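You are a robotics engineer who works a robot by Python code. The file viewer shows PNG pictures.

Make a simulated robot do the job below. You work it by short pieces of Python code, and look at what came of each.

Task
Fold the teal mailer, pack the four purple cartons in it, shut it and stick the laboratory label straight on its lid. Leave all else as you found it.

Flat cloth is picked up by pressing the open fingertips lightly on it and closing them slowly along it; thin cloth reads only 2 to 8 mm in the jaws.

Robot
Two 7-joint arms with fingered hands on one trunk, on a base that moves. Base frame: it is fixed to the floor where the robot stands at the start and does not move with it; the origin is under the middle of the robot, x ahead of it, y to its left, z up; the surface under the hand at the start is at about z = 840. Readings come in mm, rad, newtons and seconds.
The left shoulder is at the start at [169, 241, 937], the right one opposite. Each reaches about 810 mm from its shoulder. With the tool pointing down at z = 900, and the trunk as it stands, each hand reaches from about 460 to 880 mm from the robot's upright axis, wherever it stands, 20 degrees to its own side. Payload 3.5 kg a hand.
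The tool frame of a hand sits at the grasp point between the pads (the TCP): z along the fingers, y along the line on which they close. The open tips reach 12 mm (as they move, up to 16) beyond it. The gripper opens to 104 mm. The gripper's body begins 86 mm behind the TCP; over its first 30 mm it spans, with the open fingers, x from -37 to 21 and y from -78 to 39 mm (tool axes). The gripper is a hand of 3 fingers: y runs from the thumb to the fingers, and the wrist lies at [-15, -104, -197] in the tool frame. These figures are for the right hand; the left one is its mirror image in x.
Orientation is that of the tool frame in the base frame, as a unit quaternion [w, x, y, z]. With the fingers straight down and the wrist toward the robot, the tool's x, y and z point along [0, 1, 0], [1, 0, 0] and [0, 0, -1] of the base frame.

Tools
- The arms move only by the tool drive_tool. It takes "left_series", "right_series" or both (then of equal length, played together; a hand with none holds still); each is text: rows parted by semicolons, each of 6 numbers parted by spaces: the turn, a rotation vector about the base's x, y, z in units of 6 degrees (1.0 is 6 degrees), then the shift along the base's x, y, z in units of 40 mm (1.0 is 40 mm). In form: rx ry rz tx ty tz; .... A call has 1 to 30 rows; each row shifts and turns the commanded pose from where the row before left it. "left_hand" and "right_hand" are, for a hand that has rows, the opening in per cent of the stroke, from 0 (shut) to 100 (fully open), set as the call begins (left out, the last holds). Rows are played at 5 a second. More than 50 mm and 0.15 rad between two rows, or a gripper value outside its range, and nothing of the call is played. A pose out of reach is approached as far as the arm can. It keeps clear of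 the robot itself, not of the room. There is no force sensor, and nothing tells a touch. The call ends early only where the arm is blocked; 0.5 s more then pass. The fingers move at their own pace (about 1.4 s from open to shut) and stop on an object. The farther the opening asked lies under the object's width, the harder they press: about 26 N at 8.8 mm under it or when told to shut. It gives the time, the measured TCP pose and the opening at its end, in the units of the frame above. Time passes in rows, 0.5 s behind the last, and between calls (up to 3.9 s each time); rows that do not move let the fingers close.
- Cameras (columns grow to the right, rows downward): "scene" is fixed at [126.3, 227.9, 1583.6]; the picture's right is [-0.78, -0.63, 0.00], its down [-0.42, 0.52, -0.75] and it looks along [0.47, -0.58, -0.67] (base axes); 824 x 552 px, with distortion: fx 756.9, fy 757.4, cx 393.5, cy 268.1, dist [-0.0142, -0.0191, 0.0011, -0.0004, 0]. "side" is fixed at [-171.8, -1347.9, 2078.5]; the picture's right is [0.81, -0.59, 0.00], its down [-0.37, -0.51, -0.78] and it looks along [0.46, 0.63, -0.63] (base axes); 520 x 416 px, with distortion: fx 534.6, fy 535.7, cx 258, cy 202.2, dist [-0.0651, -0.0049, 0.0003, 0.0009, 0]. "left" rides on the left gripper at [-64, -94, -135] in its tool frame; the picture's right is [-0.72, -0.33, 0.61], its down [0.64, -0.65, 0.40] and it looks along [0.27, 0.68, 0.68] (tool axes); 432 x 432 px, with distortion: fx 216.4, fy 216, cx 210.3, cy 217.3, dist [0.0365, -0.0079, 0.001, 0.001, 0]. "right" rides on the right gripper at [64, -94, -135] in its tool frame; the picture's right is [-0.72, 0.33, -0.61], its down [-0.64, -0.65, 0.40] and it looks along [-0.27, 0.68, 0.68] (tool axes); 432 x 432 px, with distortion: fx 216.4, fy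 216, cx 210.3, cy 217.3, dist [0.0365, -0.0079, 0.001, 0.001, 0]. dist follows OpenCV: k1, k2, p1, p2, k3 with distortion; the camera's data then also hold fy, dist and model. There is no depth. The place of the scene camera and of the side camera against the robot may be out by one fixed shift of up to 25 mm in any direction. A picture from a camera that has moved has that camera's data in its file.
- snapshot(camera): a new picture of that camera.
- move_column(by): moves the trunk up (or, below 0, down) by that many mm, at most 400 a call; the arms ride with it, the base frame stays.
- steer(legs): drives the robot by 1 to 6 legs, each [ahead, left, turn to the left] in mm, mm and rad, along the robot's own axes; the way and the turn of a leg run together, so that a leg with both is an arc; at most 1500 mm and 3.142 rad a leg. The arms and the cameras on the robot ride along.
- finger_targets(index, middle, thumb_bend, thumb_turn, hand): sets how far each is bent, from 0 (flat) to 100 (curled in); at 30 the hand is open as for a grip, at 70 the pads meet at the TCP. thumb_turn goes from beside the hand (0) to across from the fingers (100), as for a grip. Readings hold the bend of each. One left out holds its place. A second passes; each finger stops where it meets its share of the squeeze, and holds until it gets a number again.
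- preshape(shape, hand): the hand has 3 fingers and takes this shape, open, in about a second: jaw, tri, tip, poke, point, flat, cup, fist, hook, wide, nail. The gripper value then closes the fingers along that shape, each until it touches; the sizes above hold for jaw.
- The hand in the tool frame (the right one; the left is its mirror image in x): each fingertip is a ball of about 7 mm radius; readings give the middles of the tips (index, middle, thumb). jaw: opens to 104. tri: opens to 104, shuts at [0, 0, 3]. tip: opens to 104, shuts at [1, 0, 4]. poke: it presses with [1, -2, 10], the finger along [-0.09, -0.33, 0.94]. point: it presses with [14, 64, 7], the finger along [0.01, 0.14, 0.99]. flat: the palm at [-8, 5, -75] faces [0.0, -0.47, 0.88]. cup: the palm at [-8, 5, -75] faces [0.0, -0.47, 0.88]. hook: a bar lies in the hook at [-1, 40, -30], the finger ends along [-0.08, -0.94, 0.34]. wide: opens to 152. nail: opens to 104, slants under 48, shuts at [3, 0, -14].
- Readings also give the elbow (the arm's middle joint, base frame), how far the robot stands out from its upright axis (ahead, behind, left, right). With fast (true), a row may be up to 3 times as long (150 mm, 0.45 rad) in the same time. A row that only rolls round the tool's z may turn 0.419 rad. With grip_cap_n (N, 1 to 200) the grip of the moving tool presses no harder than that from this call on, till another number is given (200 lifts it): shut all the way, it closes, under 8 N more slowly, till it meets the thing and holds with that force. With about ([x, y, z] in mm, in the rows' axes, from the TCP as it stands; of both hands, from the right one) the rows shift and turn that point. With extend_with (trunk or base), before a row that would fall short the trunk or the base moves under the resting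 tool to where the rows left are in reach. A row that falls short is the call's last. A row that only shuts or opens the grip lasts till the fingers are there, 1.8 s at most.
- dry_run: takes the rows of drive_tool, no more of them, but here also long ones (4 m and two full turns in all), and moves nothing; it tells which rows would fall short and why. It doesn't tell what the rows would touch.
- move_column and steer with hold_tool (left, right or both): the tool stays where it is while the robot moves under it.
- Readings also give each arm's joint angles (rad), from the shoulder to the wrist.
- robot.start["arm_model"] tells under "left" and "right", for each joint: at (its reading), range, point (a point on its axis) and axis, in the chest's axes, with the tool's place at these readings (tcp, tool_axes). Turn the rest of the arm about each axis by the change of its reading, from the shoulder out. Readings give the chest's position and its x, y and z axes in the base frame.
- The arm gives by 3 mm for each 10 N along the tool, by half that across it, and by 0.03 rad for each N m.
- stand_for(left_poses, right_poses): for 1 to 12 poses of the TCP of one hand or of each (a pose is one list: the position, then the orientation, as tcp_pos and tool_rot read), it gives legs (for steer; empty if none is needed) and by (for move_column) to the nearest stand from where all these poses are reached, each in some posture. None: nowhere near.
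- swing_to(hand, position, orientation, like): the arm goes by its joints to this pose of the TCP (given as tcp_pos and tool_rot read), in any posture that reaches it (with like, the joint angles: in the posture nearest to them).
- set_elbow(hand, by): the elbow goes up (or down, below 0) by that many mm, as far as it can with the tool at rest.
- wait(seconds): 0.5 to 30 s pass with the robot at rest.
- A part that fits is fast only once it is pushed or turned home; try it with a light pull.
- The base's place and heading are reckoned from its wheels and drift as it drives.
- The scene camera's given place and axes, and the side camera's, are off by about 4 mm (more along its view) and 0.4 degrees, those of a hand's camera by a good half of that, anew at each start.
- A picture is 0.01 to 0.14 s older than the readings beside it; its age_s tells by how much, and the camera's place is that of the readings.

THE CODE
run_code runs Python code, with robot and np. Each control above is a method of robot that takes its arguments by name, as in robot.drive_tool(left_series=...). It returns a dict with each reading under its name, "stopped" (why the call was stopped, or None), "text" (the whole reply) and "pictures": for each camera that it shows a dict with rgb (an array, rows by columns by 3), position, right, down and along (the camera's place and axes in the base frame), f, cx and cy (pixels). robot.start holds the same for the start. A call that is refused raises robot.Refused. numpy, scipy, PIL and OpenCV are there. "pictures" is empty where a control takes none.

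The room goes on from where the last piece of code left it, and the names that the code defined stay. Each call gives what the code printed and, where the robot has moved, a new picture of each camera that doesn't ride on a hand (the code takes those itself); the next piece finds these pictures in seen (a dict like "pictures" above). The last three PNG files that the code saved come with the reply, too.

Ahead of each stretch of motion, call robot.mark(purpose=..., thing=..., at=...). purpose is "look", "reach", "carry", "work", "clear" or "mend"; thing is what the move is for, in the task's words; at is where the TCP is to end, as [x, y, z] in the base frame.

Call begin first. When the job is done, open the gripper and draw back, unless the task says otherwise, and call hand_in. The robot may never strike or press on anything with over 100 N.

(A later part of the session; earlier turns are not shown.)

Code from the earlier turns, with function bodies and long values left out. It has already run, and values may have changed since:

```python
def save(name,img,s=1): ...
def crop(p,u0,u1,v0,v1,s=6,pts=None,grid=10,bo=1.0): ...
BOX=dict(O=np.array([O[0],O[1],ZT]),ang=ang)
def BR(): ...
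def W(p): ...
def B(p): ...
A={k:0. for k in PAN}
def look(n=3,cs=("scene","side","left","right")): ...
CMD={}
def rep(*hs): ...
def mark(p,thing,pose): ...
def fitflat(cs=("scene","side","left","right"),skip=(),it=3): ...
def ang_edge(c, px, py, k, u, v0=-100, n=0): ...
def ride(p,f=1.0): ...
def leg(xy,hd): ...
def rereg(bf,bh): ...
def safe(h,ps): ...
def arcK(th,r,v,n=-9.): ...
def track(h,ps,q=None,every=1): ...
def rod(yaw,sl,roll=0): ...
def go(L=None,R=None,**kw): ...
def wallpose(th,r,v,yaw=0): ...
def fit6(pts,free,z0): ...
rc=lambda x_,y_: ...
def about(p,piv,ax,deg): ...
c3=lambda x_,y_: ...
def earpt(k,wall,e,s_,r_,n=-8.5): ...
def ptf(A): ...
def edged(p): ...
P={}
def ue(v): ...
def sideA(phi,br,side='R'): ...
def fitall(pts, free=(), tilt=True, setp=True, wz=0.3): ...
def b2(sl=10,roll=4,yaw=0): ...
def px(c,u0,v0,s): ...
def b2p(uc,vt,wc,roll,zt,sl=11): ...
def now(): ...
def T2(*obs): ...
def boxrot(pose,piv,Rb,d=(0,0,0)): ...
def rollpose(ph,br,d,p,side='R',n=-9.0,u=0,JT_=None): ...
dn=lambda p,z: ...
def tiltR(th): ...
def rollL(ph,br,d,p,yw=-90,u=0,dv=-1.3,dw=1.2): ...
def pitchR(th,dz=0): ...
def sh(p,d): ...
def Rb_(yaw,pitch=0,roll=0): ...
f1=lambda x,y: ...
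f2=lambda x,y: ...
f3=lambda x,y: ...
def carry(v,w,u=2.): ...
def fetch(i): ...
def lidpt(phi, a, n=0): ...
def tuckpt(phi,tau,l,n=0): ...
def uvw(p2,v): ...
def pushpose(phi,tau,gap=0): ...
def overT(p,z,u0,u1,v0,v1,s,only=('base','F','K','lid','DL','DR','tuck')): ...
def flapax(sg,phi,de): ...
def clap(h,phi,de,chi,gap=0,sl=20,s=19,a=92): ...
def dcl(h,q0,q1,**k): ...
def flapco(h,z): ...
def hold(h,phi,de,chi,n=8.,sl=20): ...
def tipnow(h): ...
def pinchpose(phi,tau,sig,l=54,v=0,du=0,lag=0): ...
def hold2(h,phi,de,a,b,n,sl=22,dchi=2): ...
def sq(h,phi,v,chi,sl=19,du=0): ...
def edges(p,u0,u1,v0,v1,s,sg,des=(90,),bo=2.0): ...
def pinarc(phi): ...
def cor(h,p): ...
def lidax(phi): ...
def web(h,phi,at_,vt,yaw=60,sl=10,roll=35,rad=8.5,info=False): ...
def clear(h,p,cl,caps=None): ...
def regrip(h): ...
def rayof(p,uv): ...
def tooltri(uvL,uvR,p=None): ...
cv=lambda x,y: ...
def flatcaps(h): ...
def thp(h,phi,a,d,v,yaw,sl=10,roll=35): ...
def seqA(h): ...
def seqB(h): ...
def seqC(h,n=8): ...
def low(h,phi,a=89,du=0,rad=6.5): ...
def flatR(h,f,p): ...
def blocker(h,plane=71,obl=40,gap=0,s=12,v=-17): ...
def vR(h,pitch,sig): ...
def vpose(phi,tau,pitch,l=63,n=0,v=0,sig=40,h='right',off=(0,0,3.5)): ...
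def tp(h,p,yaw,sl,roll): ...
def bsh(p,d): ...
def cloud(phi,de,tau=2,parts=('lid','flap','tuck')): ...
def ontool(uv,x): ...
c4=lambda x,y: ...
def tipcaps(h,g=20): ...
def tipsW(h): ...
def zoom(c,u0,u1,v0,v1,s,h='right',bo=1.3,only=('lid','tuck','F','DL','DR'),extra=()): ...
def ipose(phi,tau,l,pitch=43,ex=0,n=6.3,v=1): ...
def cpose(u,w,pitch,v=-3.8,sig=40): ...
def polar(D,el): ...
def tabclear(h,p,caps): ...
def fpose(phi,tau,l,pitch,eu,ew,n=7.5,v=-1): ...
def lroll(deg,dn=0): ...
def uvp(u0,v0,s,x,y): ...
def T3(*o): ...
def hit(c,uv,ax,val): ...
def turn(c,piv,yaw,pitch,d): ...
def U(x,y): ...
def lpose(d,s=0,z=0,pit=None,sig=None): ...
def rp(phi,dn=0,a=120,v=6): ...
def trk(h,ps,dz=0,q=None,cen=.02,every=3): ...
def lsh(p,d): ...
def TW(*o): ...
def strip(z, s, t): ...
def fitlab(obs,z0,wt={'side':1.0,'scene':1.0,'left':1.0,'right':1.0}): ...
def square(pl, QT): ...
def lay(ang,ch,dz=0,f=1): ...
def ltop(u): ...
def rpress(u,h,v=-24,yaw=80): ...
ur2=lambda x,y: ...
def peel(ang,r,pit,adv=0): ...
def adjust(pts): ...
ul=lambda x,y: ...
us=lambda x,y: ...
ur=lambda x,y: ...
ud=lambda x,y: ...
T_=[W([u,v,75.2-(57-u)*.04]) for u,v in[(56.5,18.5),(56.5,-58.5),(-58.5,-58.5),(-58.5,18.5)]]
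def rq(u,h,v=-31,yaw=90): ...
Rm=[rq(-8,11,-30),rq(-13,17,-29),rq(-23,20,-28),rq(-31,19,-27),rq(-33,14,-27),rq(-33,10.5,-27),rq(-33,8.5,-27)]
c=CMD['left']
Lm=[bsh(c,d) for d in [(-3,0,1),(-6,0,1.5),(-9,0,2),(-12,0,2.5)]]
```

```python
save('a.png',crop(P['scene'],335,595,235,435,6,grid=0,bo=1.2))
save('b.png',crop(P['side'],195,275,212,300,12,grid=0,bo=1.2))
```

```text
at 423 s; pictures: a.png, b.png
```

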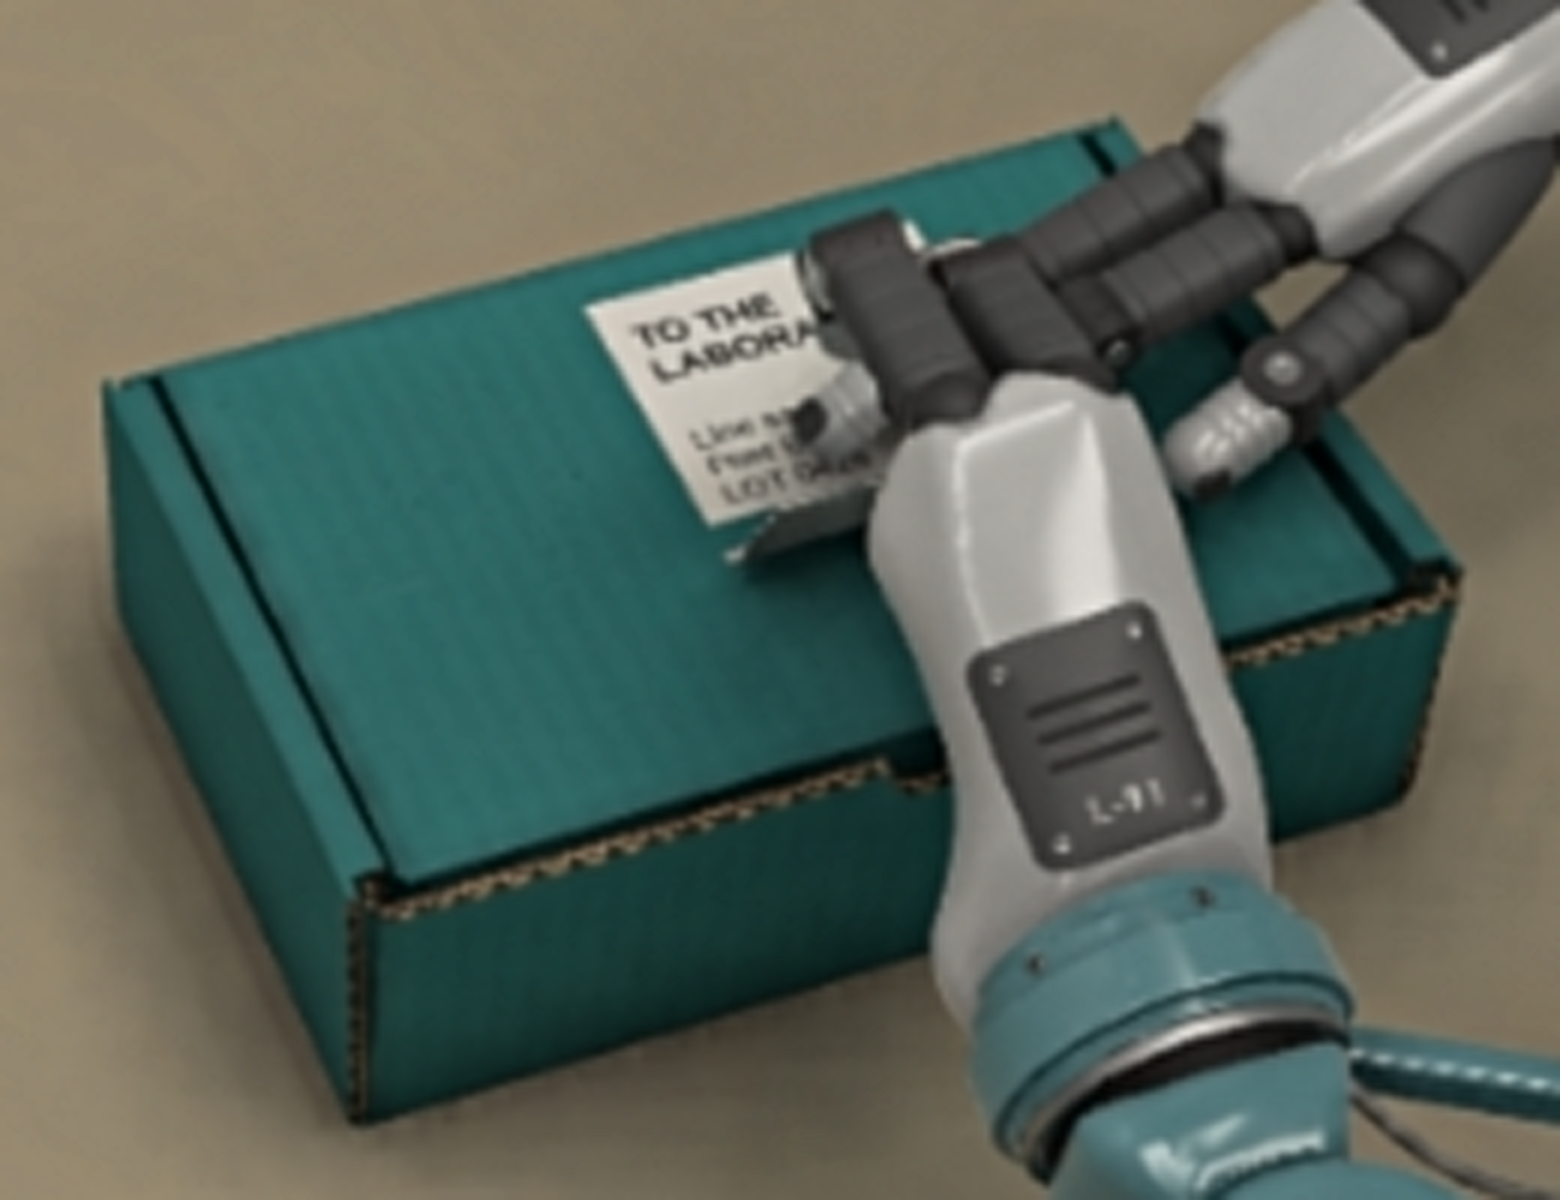

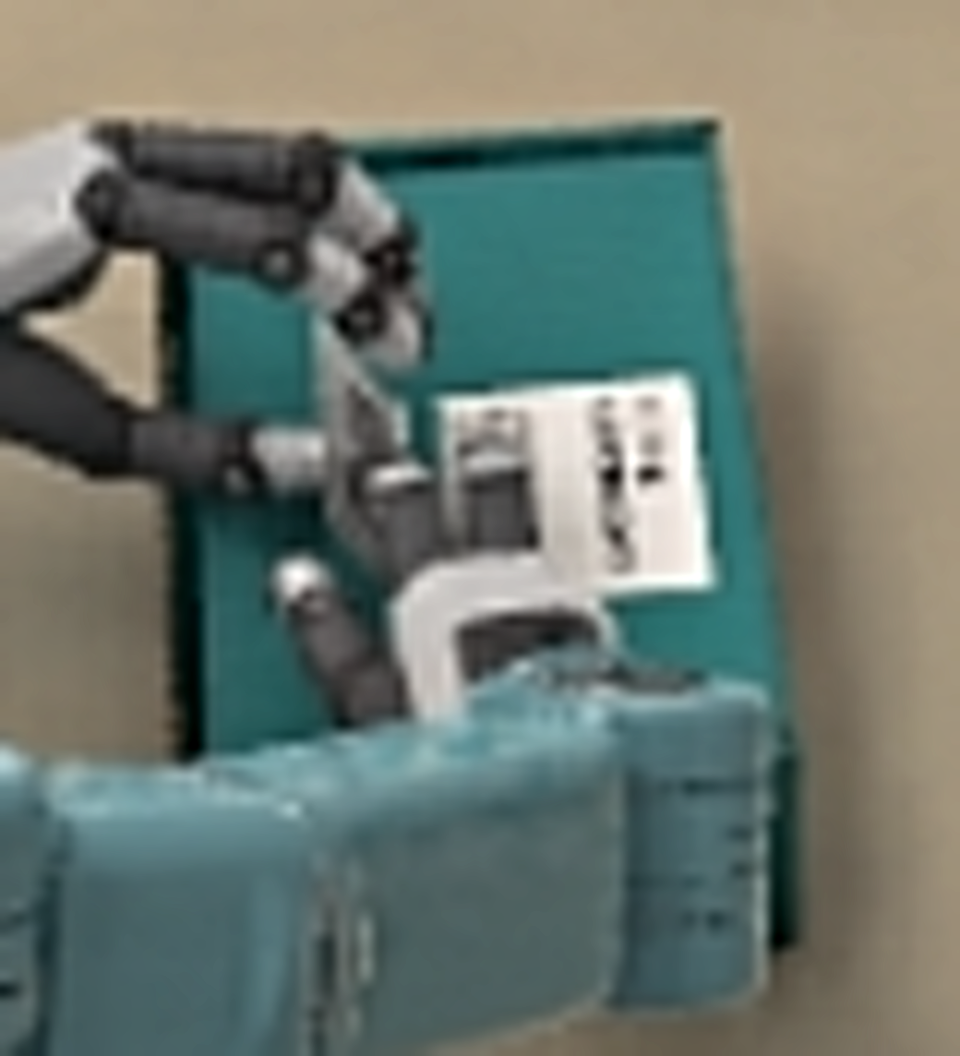

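```python
s6=px('scene',335,235,6); d12=px('side',195,212,12)
pts=[s6('lid',284,106,-1.5,405,882),s6('lid',143,106,-1.5,165,375),s6('lid',284,-106,-1.5,1400,585),s6('lid',143,-106,-1.5,1078,133),s6('F',-143,12,0,888,767),s6('F',-143,114,0,380,913),s6('F',-143,-114,0,1457,590),s6('OR',73,-189,-1.5,1116,117),s6('OL',73,189,-1.5,103,380),
 d12('lid',143,106,-1.5,718,155),d12('OR',73,-117.5,-1.5,797,945)]
z=fitall(pts,free=('lid',),tilt=True); print('phi',180-A['K']-A['lid'])
us=lambda x,y:('scene',uvp(335,235,6,x,y))
for nm,xy,w in [('FL',(583,305),73.5),('FR',(914,222),73.5),('frontier L',(711,528),70.6),('free base L',(724,557),72)]: print(nm,hit('scene',us(*xy)[1],2,w).round(1))
print('NL',T3(us(773,510),('right',uvp(130,60,6,1685-960,455))))
rep()
```

```text
d [-16.6  -4.1  -1. ] yaw/pitch/roll [-3.1  0.3 -0.3] {'lid': 90.2}
res []
{'O': array([ 461.045, -338.612,  840.   ]), 'ang': np.float64(-0.5422347949920997)}
phi -2.212538661837371
FL [57.1 17.4 73.5]
FR [ 56.  -59.4  73.5]
frontier L [-9.8 17.2 70.6]
free base L [-19.3  18.6  72. ]
NL (array([-36.9,  18.1, 103.4]), array([0.9, 0.9]))
left tcp(box) [-29.871 -17.749 108.6  ] err [ 2.152 -1.125 -1.806] rot [0.096 0.29  0.37 ] open 30.6 jaw bend [58.0, 58.0, 59.0, 100.0] 
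   tips(box) [[-17.2, -21.8, 127.5], [-15.5, -4.7, 125.7], [-36.3, -22.0, 90.8]] tips(tool) [[-6.3, 21.9, 3.9], [10.9, 23.2, 3.2], [-1.4, -19.2, 2.6]] 
   q [0.124, 0.244, -0.698, 1.922, -1.443, -0.55, 1.719] elbow [-480.598  177.336   72.8  ]
right tcp(box) [  -4.215 -111.684   35.6  ] err [-0.844 -0.779  2.075] rot [ 0.338  0.172 -0.236] open 96.0 flat bend [0.0, 0.0, 71.0, 0.0] 
   tips(box) [[-20.7, -24.9, 84.7], [2.3, -12.7, 79.7], [-46.0, -69.6, 94.0]] tips(tool) [[12.2, 96.5, -27.5], [-11.4, 106.1, -20.2], [39.8, 56.4, -46.5]] 
   q [1.728, 0.421, -2.251, 1.311, -0.089, 0.55, 1.463] elbow [-141.565 -425.707  364.3  ]
at 423 s; pictures: none, as the robot has not moved
```

```python
Rm=[rq(-14,17,-27,92),rq(-3,17,-27,92),rq(3,12,-27,92),rq(4,7.5,-27,92),rq(4,5,-27,92)]; Rm+=[Rm[-1]]*5
c=CMD['left']
Lm=[c]*5+[bsh(c,d) for d in [(-4,0,0),(-8,0,-.5),(-12,0,-1),(-16,0,-1.5),(-20,0,-2)]]
mark('clear','laboratory label',Lm[-1])
go(Lm,Rm,quiet=True); rep(); look(5)
def shots():
    save('a.png',crop(P['scene'],405,575,255,395,8,grid=0,bo=1.2))
    save('b.png',np.hstack([crop(P['left'],170,330,190,350,6,grid=0,bo=1.3),crop(P['right'],130,290,40,200,6,grid=0,bo=1.3)]))
    save('c.png',crop(P['side'],200,260,220,275,16,grid=0,bo=1.2))
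shots()
```

```text
left tcp(box) [-50.281 -16.62  108.6  ] err [1.741 0.005 0.194] rot [0.096 0.165 0.268] open 30.3 jaw bend [58.0, 58.0, 59.0, 100.0] 
   tips(box) [[-37.6, -20.7, 127.5], [-36.0, -3.6, 125.7], [-57.7, -20.3, 86.3]] tips(tool) [[-6.3, 21.9, 3.9], [10.9, 23.2, 3.2], [-0.1, -23.5, 3.5]] 
   q [0.079, 0.281, -0.726, 1.969, -1.482, -0.585, 1.749] elbow [-495.566  184.546   77.8  ]
right tcp(box) [  15.646 -112.677   32.9  ] err [-1.422  0.582  1.395] rot [0.398 0.016 0.268] open 96.0 flat bend [0.0, 0.0, 71.0, 0.0] 
   tips(box) [[0.5, -25.5, 79.0], [22.1, -13.7, 77.8], [-25.9, -70.2, 91.2]] tips(tool) [[11.7, 96.0, -24.5], [-10.4, 106.4, -20.8], [39.8, 56.4, -46.5]] 
   q [1.695, 0.387, -2.236, 1.194, -0.084, 0.611, 1.454] elbow [-140.146 -413.528  351.6  ]
at 425 s; pictures: scene, side, a.png, b.png, c.png
```

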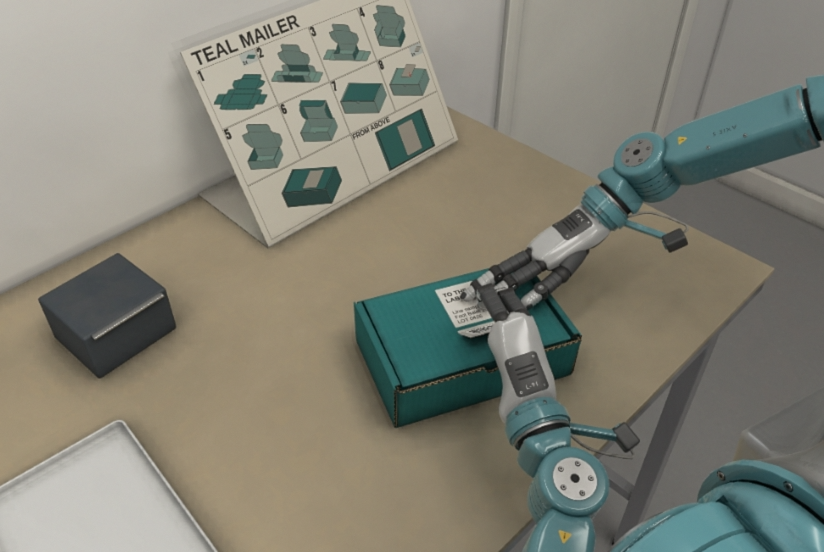

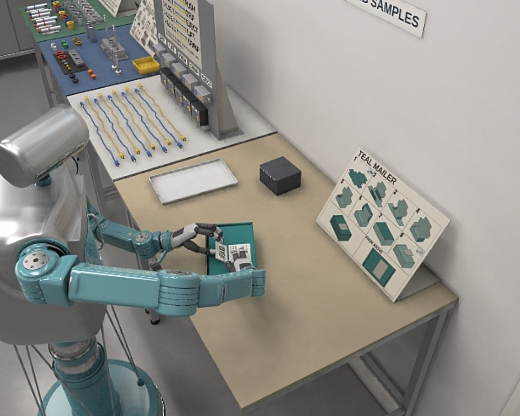

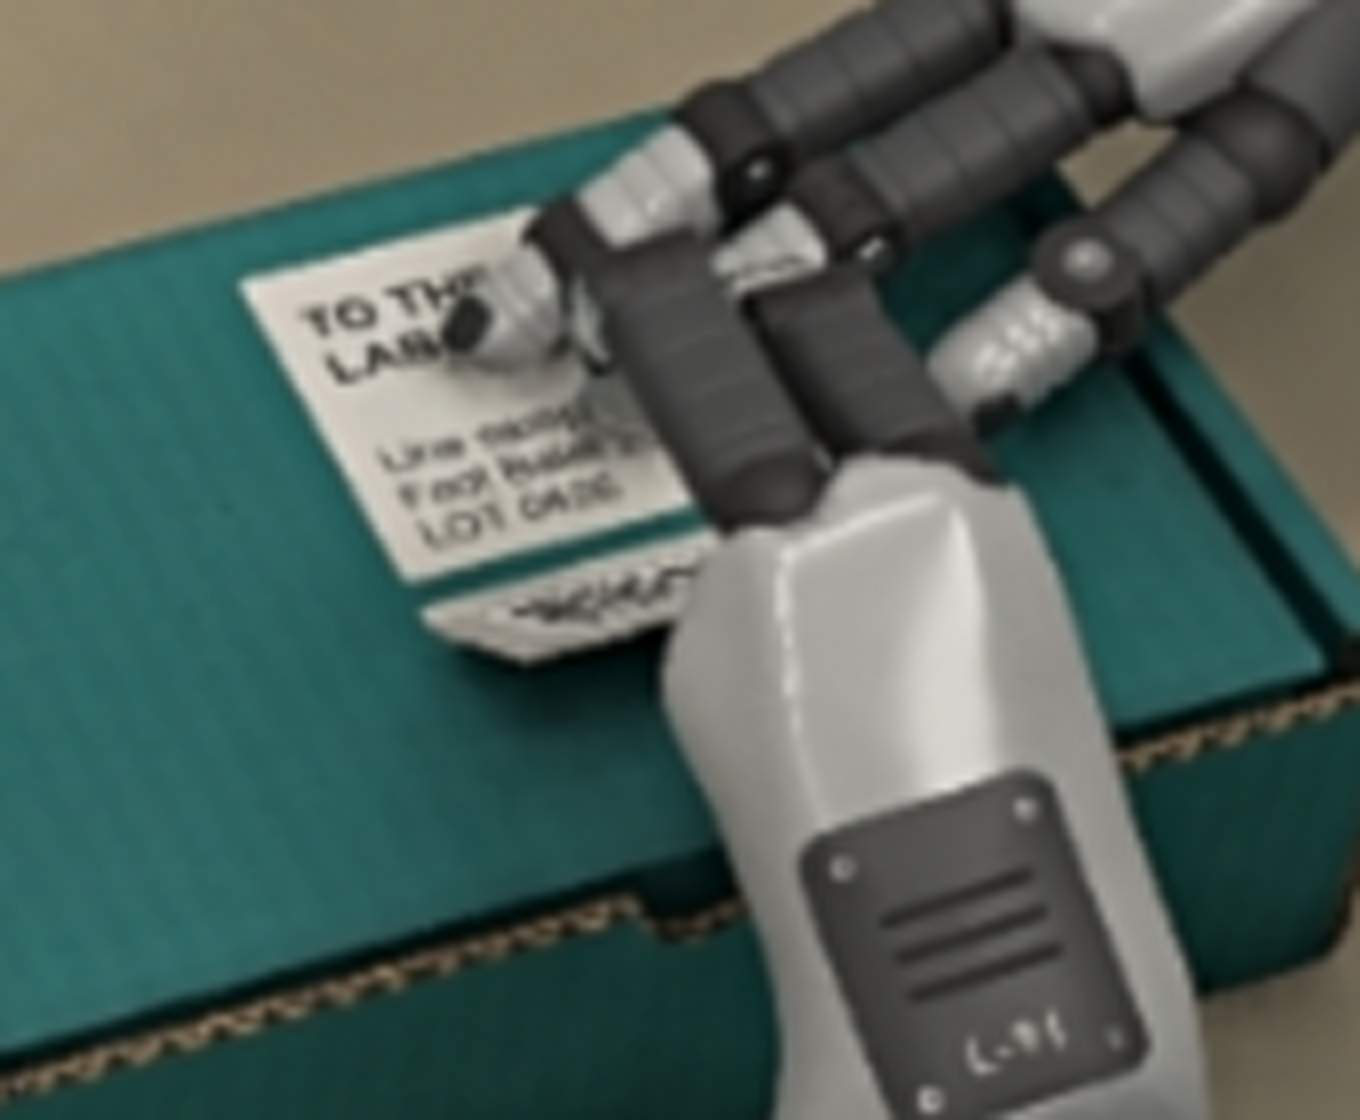

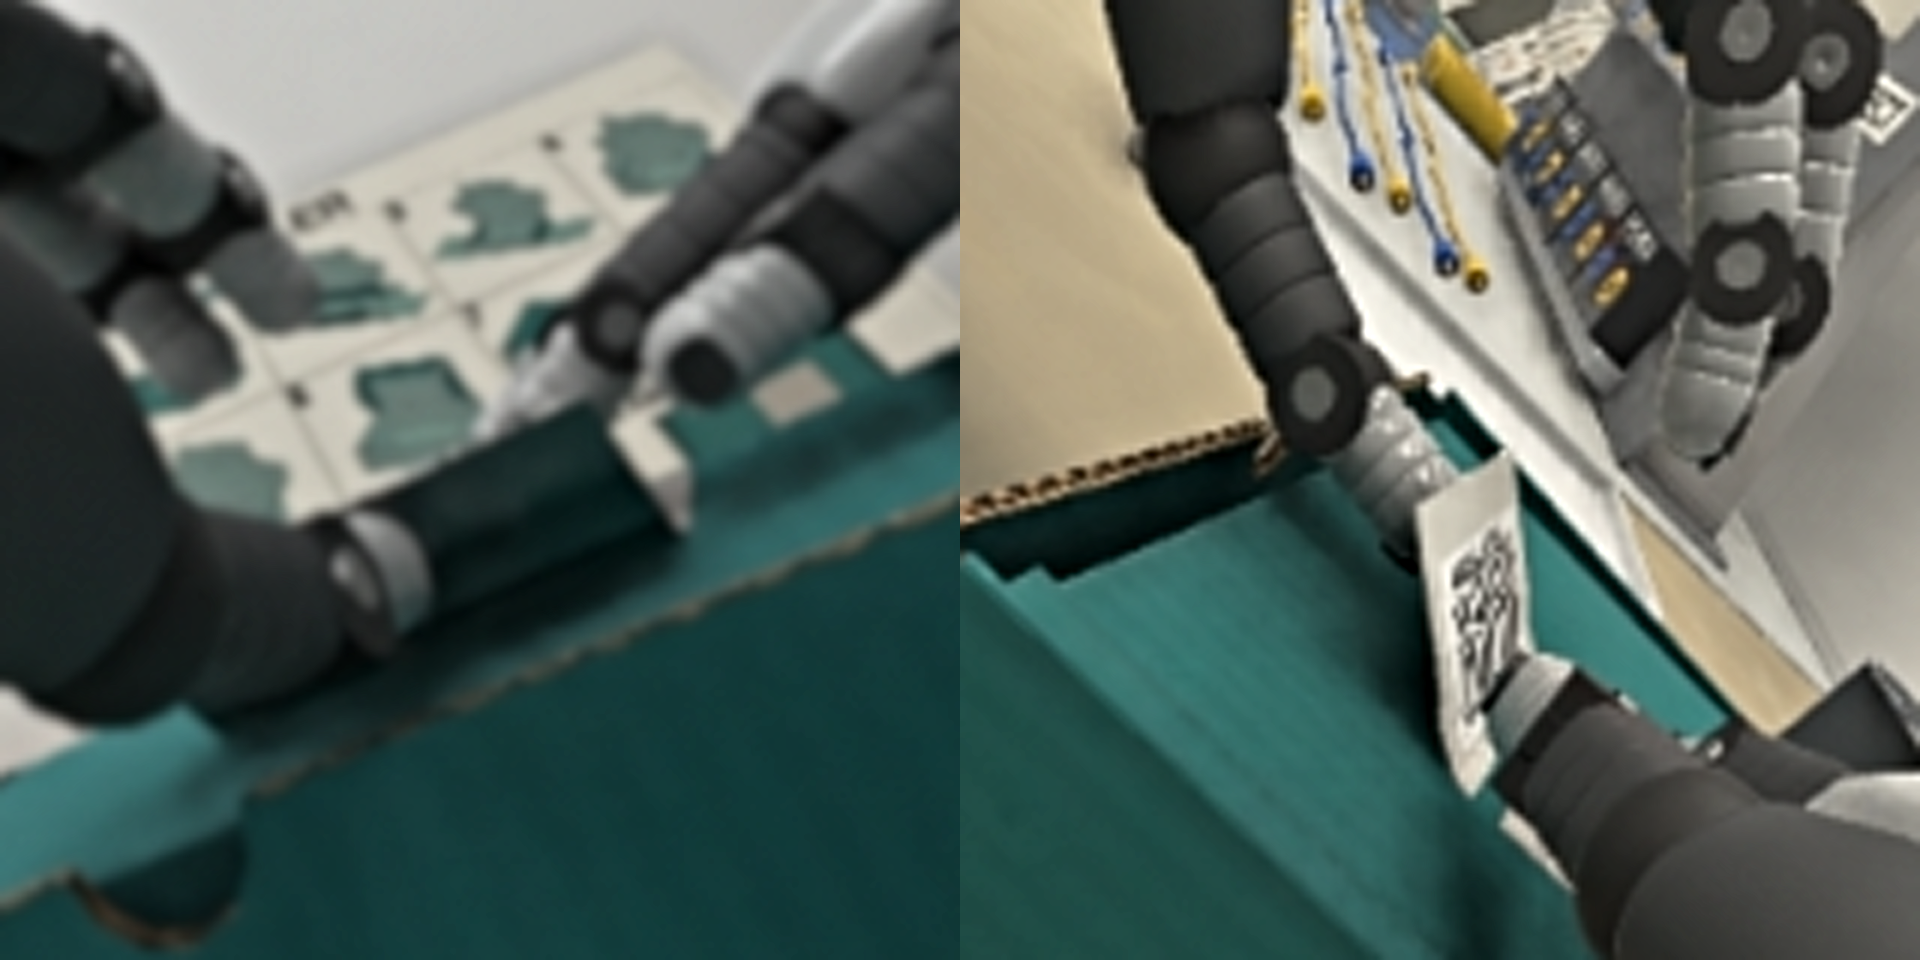

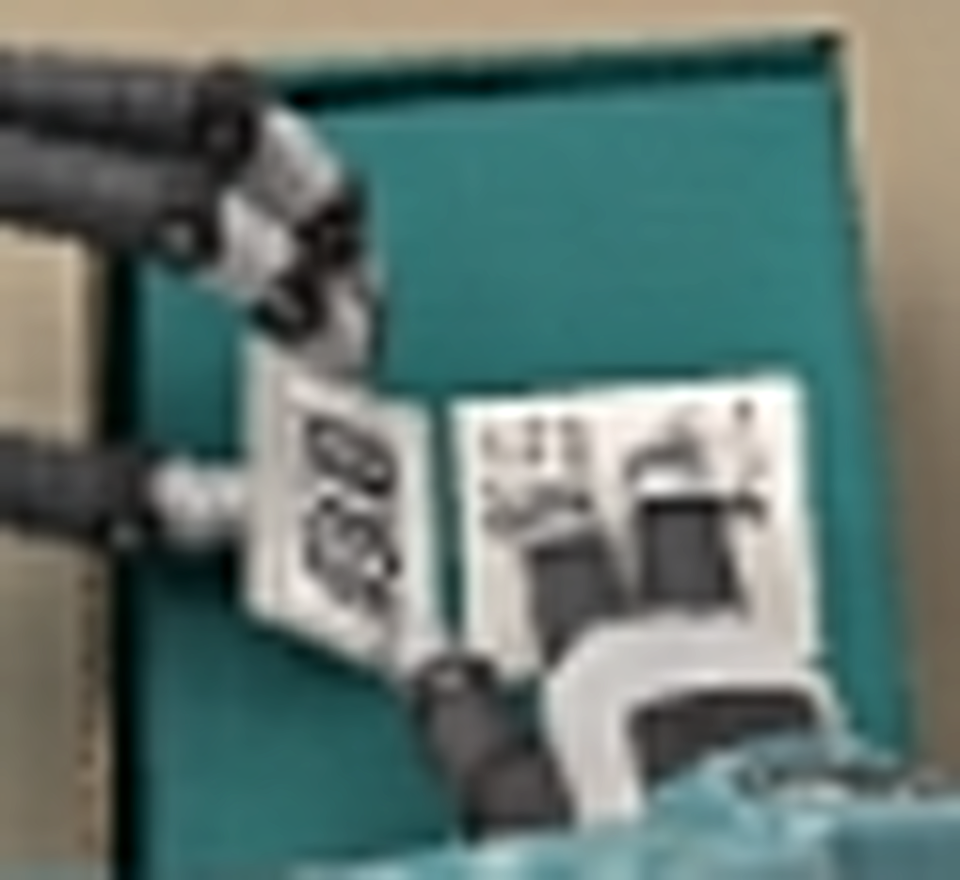

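```python
print(BOX)
rep() if callable(rep) else None
```

```text
{'O': array([ 461.045, -338.612,  840.   ]), 'ang': np.float64(-0.5422347949920997)}
left tcp(box) [-50.281 -16.62  108.6  ] err [1.741 0.005 0.194] rot [0.096 0.165 0.268] open 30.3 jaw bend [58.0, 58.0, 59.0, 100.0] 
   tips(box) [[-37.6, -20.7, 127.5], [-36.0, -3.6, 125.7], [-57.7, -20.3, 86.3]] tips(tool) [[-6.3, 21.9, 3.9], [10.9, 23.2, 3.2], [-0.1, -23.5, 3.5]] 
   q [0.079, 0.281, -0.726, 1.969, -1.482, -0.585, 1.749] elbow [-495.566  184.546   77.8  ]
right tcp(box) [  15.646 -112.677   32.9  ] err [-1.422  0.582  1.395] rot [0.398 0.016 0.268] open 96.0 flat bend [0.0, 0.0, 71.0, 0.0] 
   tips(box) [[0.5, -25.5, 79.0], [22.1, -13.7, 77.8], [-25.9, -70.2, 91.2]] tips(tool) [[11.7, 96.0, -24.5], [-10.4, 106.4, -20.8], [39.8, 56.4, -46.5]] 
   q [1.695, 0.387, -2.236, 1.194, -0.084, 0.611, 1.454] elbow [-140.146 -413.528  351.6  ]
at 425 s; pictures: none, as the robot has not moved
```

```python
look(3); shots()
print(B(CMD['left'][0]), BR().T@CMD['left'][1])
```

```text
[-52.023 -16.624 108.406] [[ 0.106  0.446  0.889]
 [ 0.976  0.127 -0.18 ]
 [-0.193  0.886 -0.421]]
at 425 s; pictures: a.png, b.png, c.png
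```

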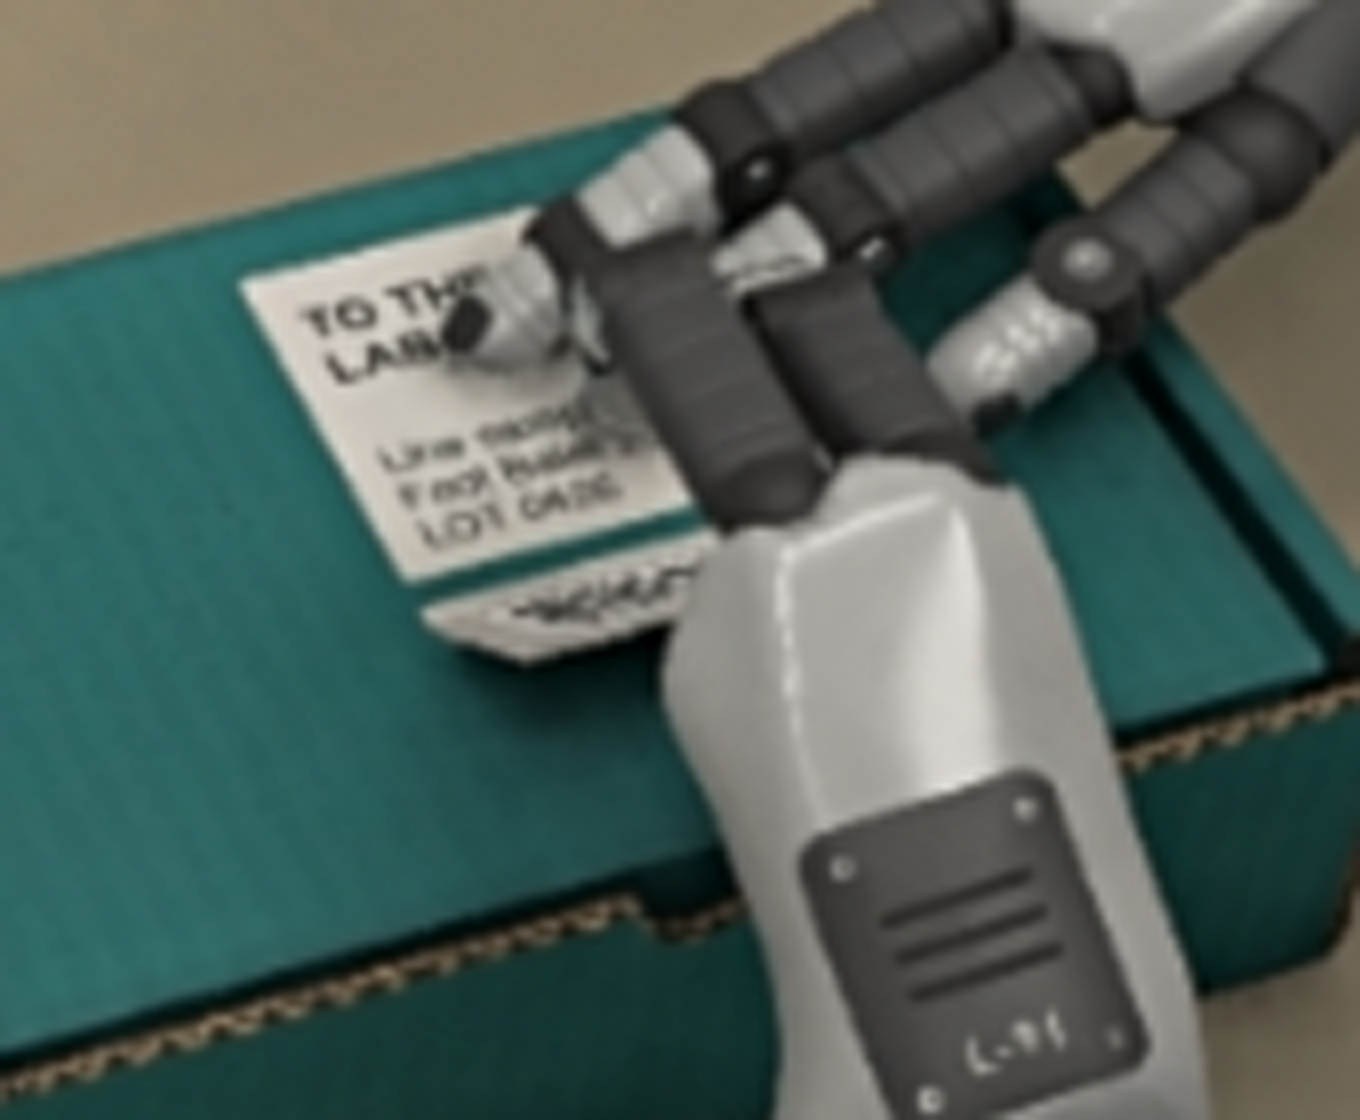

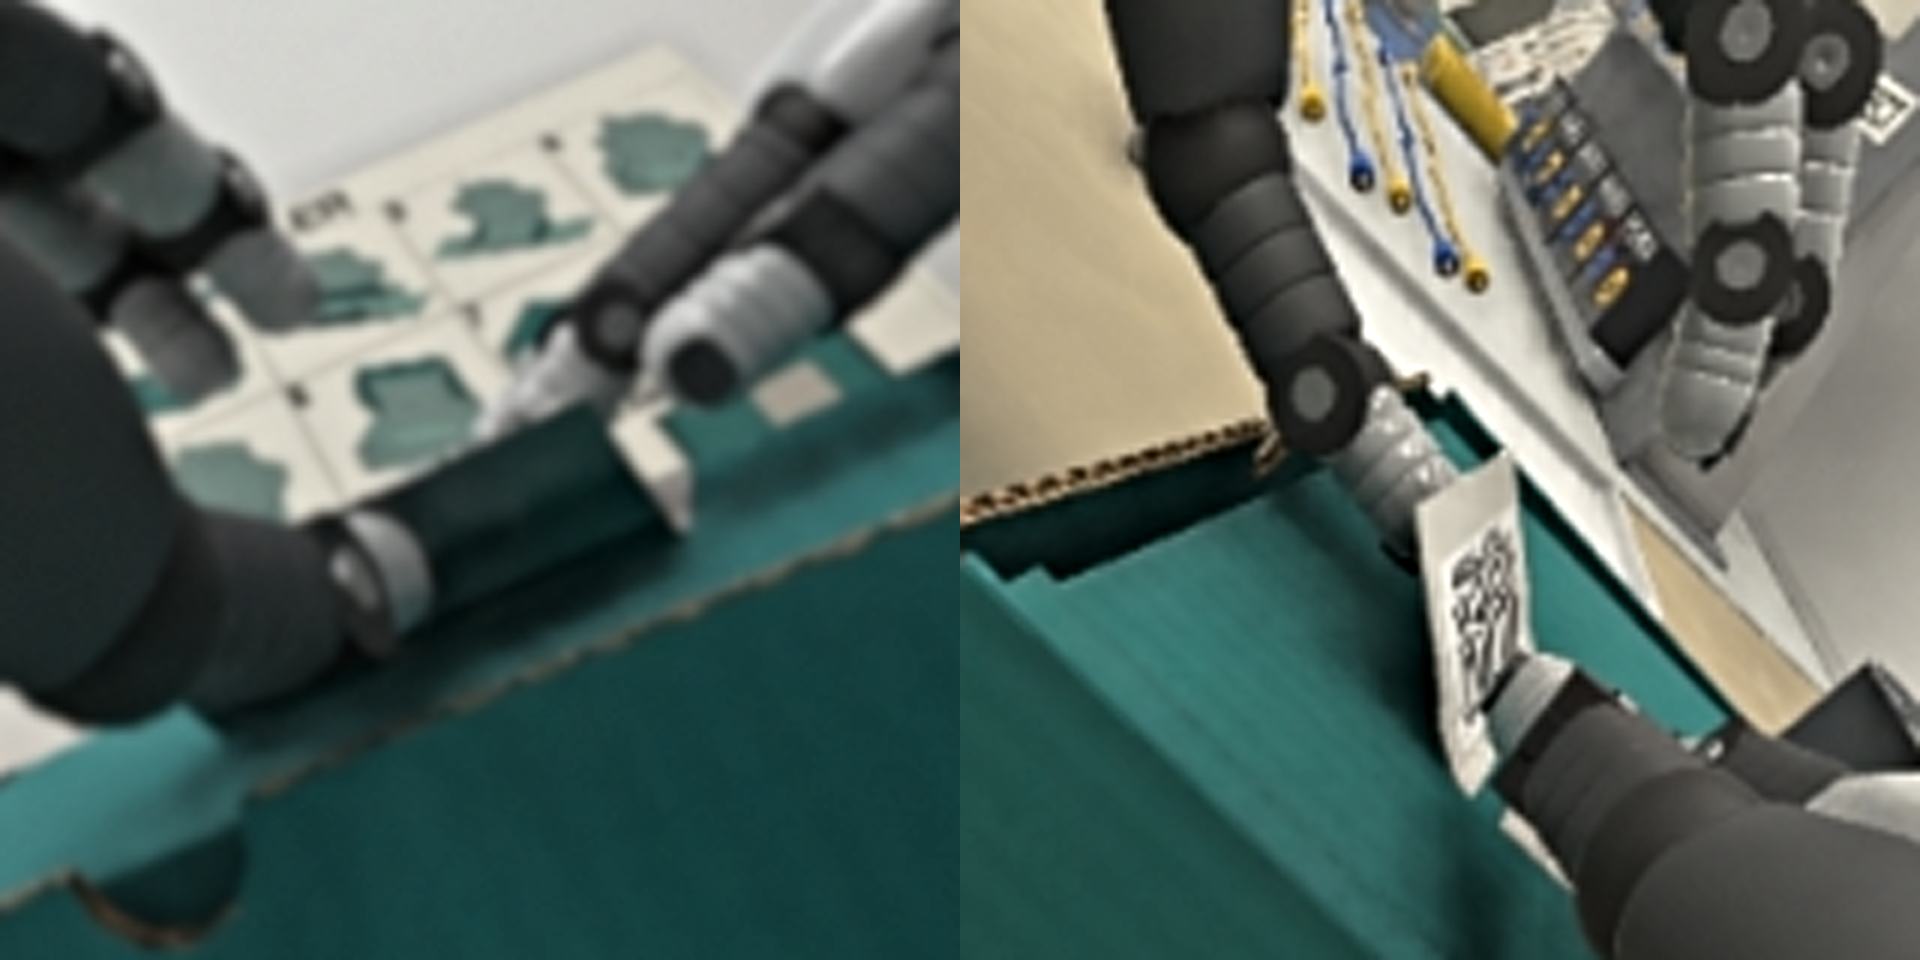

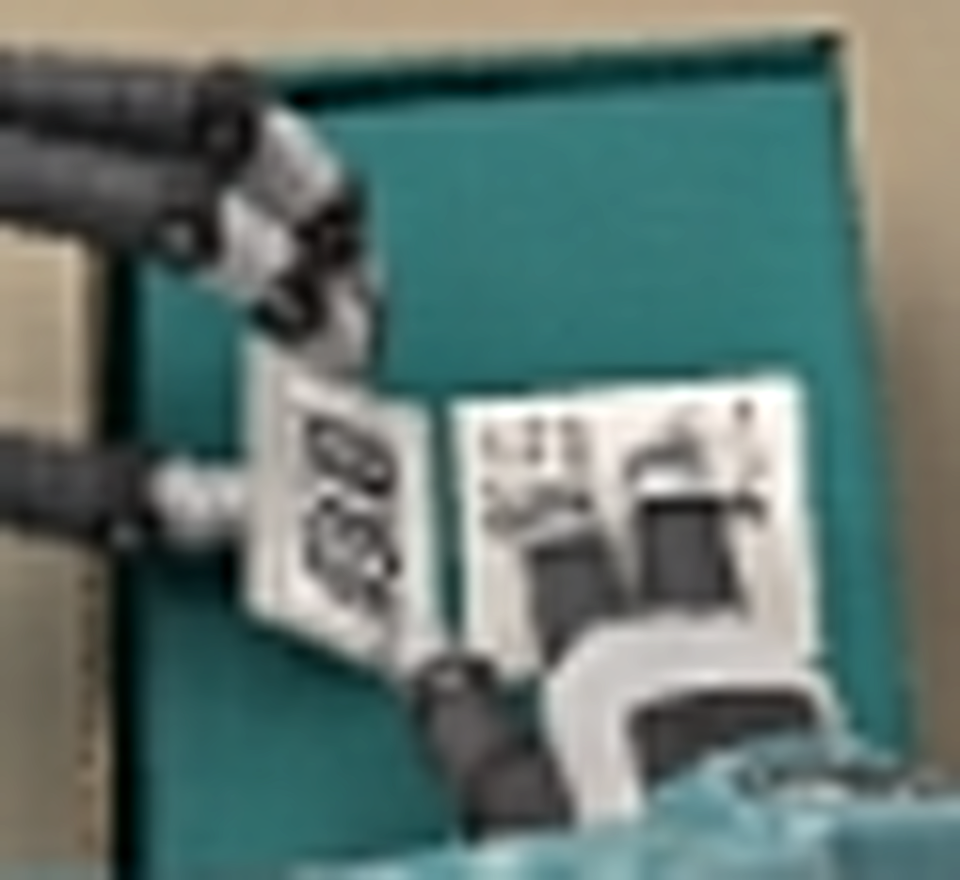

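```python
tgt=bsh(CMD['left'],(-12,0,0))
mark('clear','laboratory label',tgt)
L=[bsh(CMD['left'],(-4*i,0,0)) for i in (1,2,3)]
r=go(L,None); rep('right')
look(3); shots()
```

```text
t 426.5 ["left joints allow a turn about the tool's z of: [5.236, -0.698]"]
left tcp(box) [-63.829 -16.61  108.1  ] err [ 0.193  0.014 -0.306] rot [0.096 0.165 0.268] open 31.4 jaw bend [58.0, 58.0, 58.0, 100.0] 
   tips(box) [[-51.2, -20.7, 127.0], [-49.5, -3.6, 125.2], [-72.1, -20.2, 86.0]] tips(tool) [[-6.3, 21.9, 3.9], [10.9, 23.2, 3.2], [-0.1, -23.7, 2.6]] 
   q [0.045, 0.295, -0.733, 2.0, -1.501, -0.595, 1.751] elbow [-504.662  188.406   76.7  ]
right tcp(box) [  15.611 -112.231   32.5  ] err [-1.457  1.027  0.995] rot [ 0.544 -0.073  0.369] open 96.0 flat bend [0.0, 0.0, 71.0, 0.0] 
   tips(box) [[0.2, -25.2, 78.8], [22.3, -12.9, 76.7], [-26.1, -70.0, 90.8]] tips(tool) [[11.7, 96.0, -24.5], [-10.9, 106.6, -19.8], [39.8, 56.4, -46.5]] 
   q [1.693, 0.389, -2.232, 1.196, -0.084, 0.611, 1.45] elbow [-138.685 -415.566  352.6  ]
at 426 s; pictures: scene, side, a.png, b.png, c.png
```

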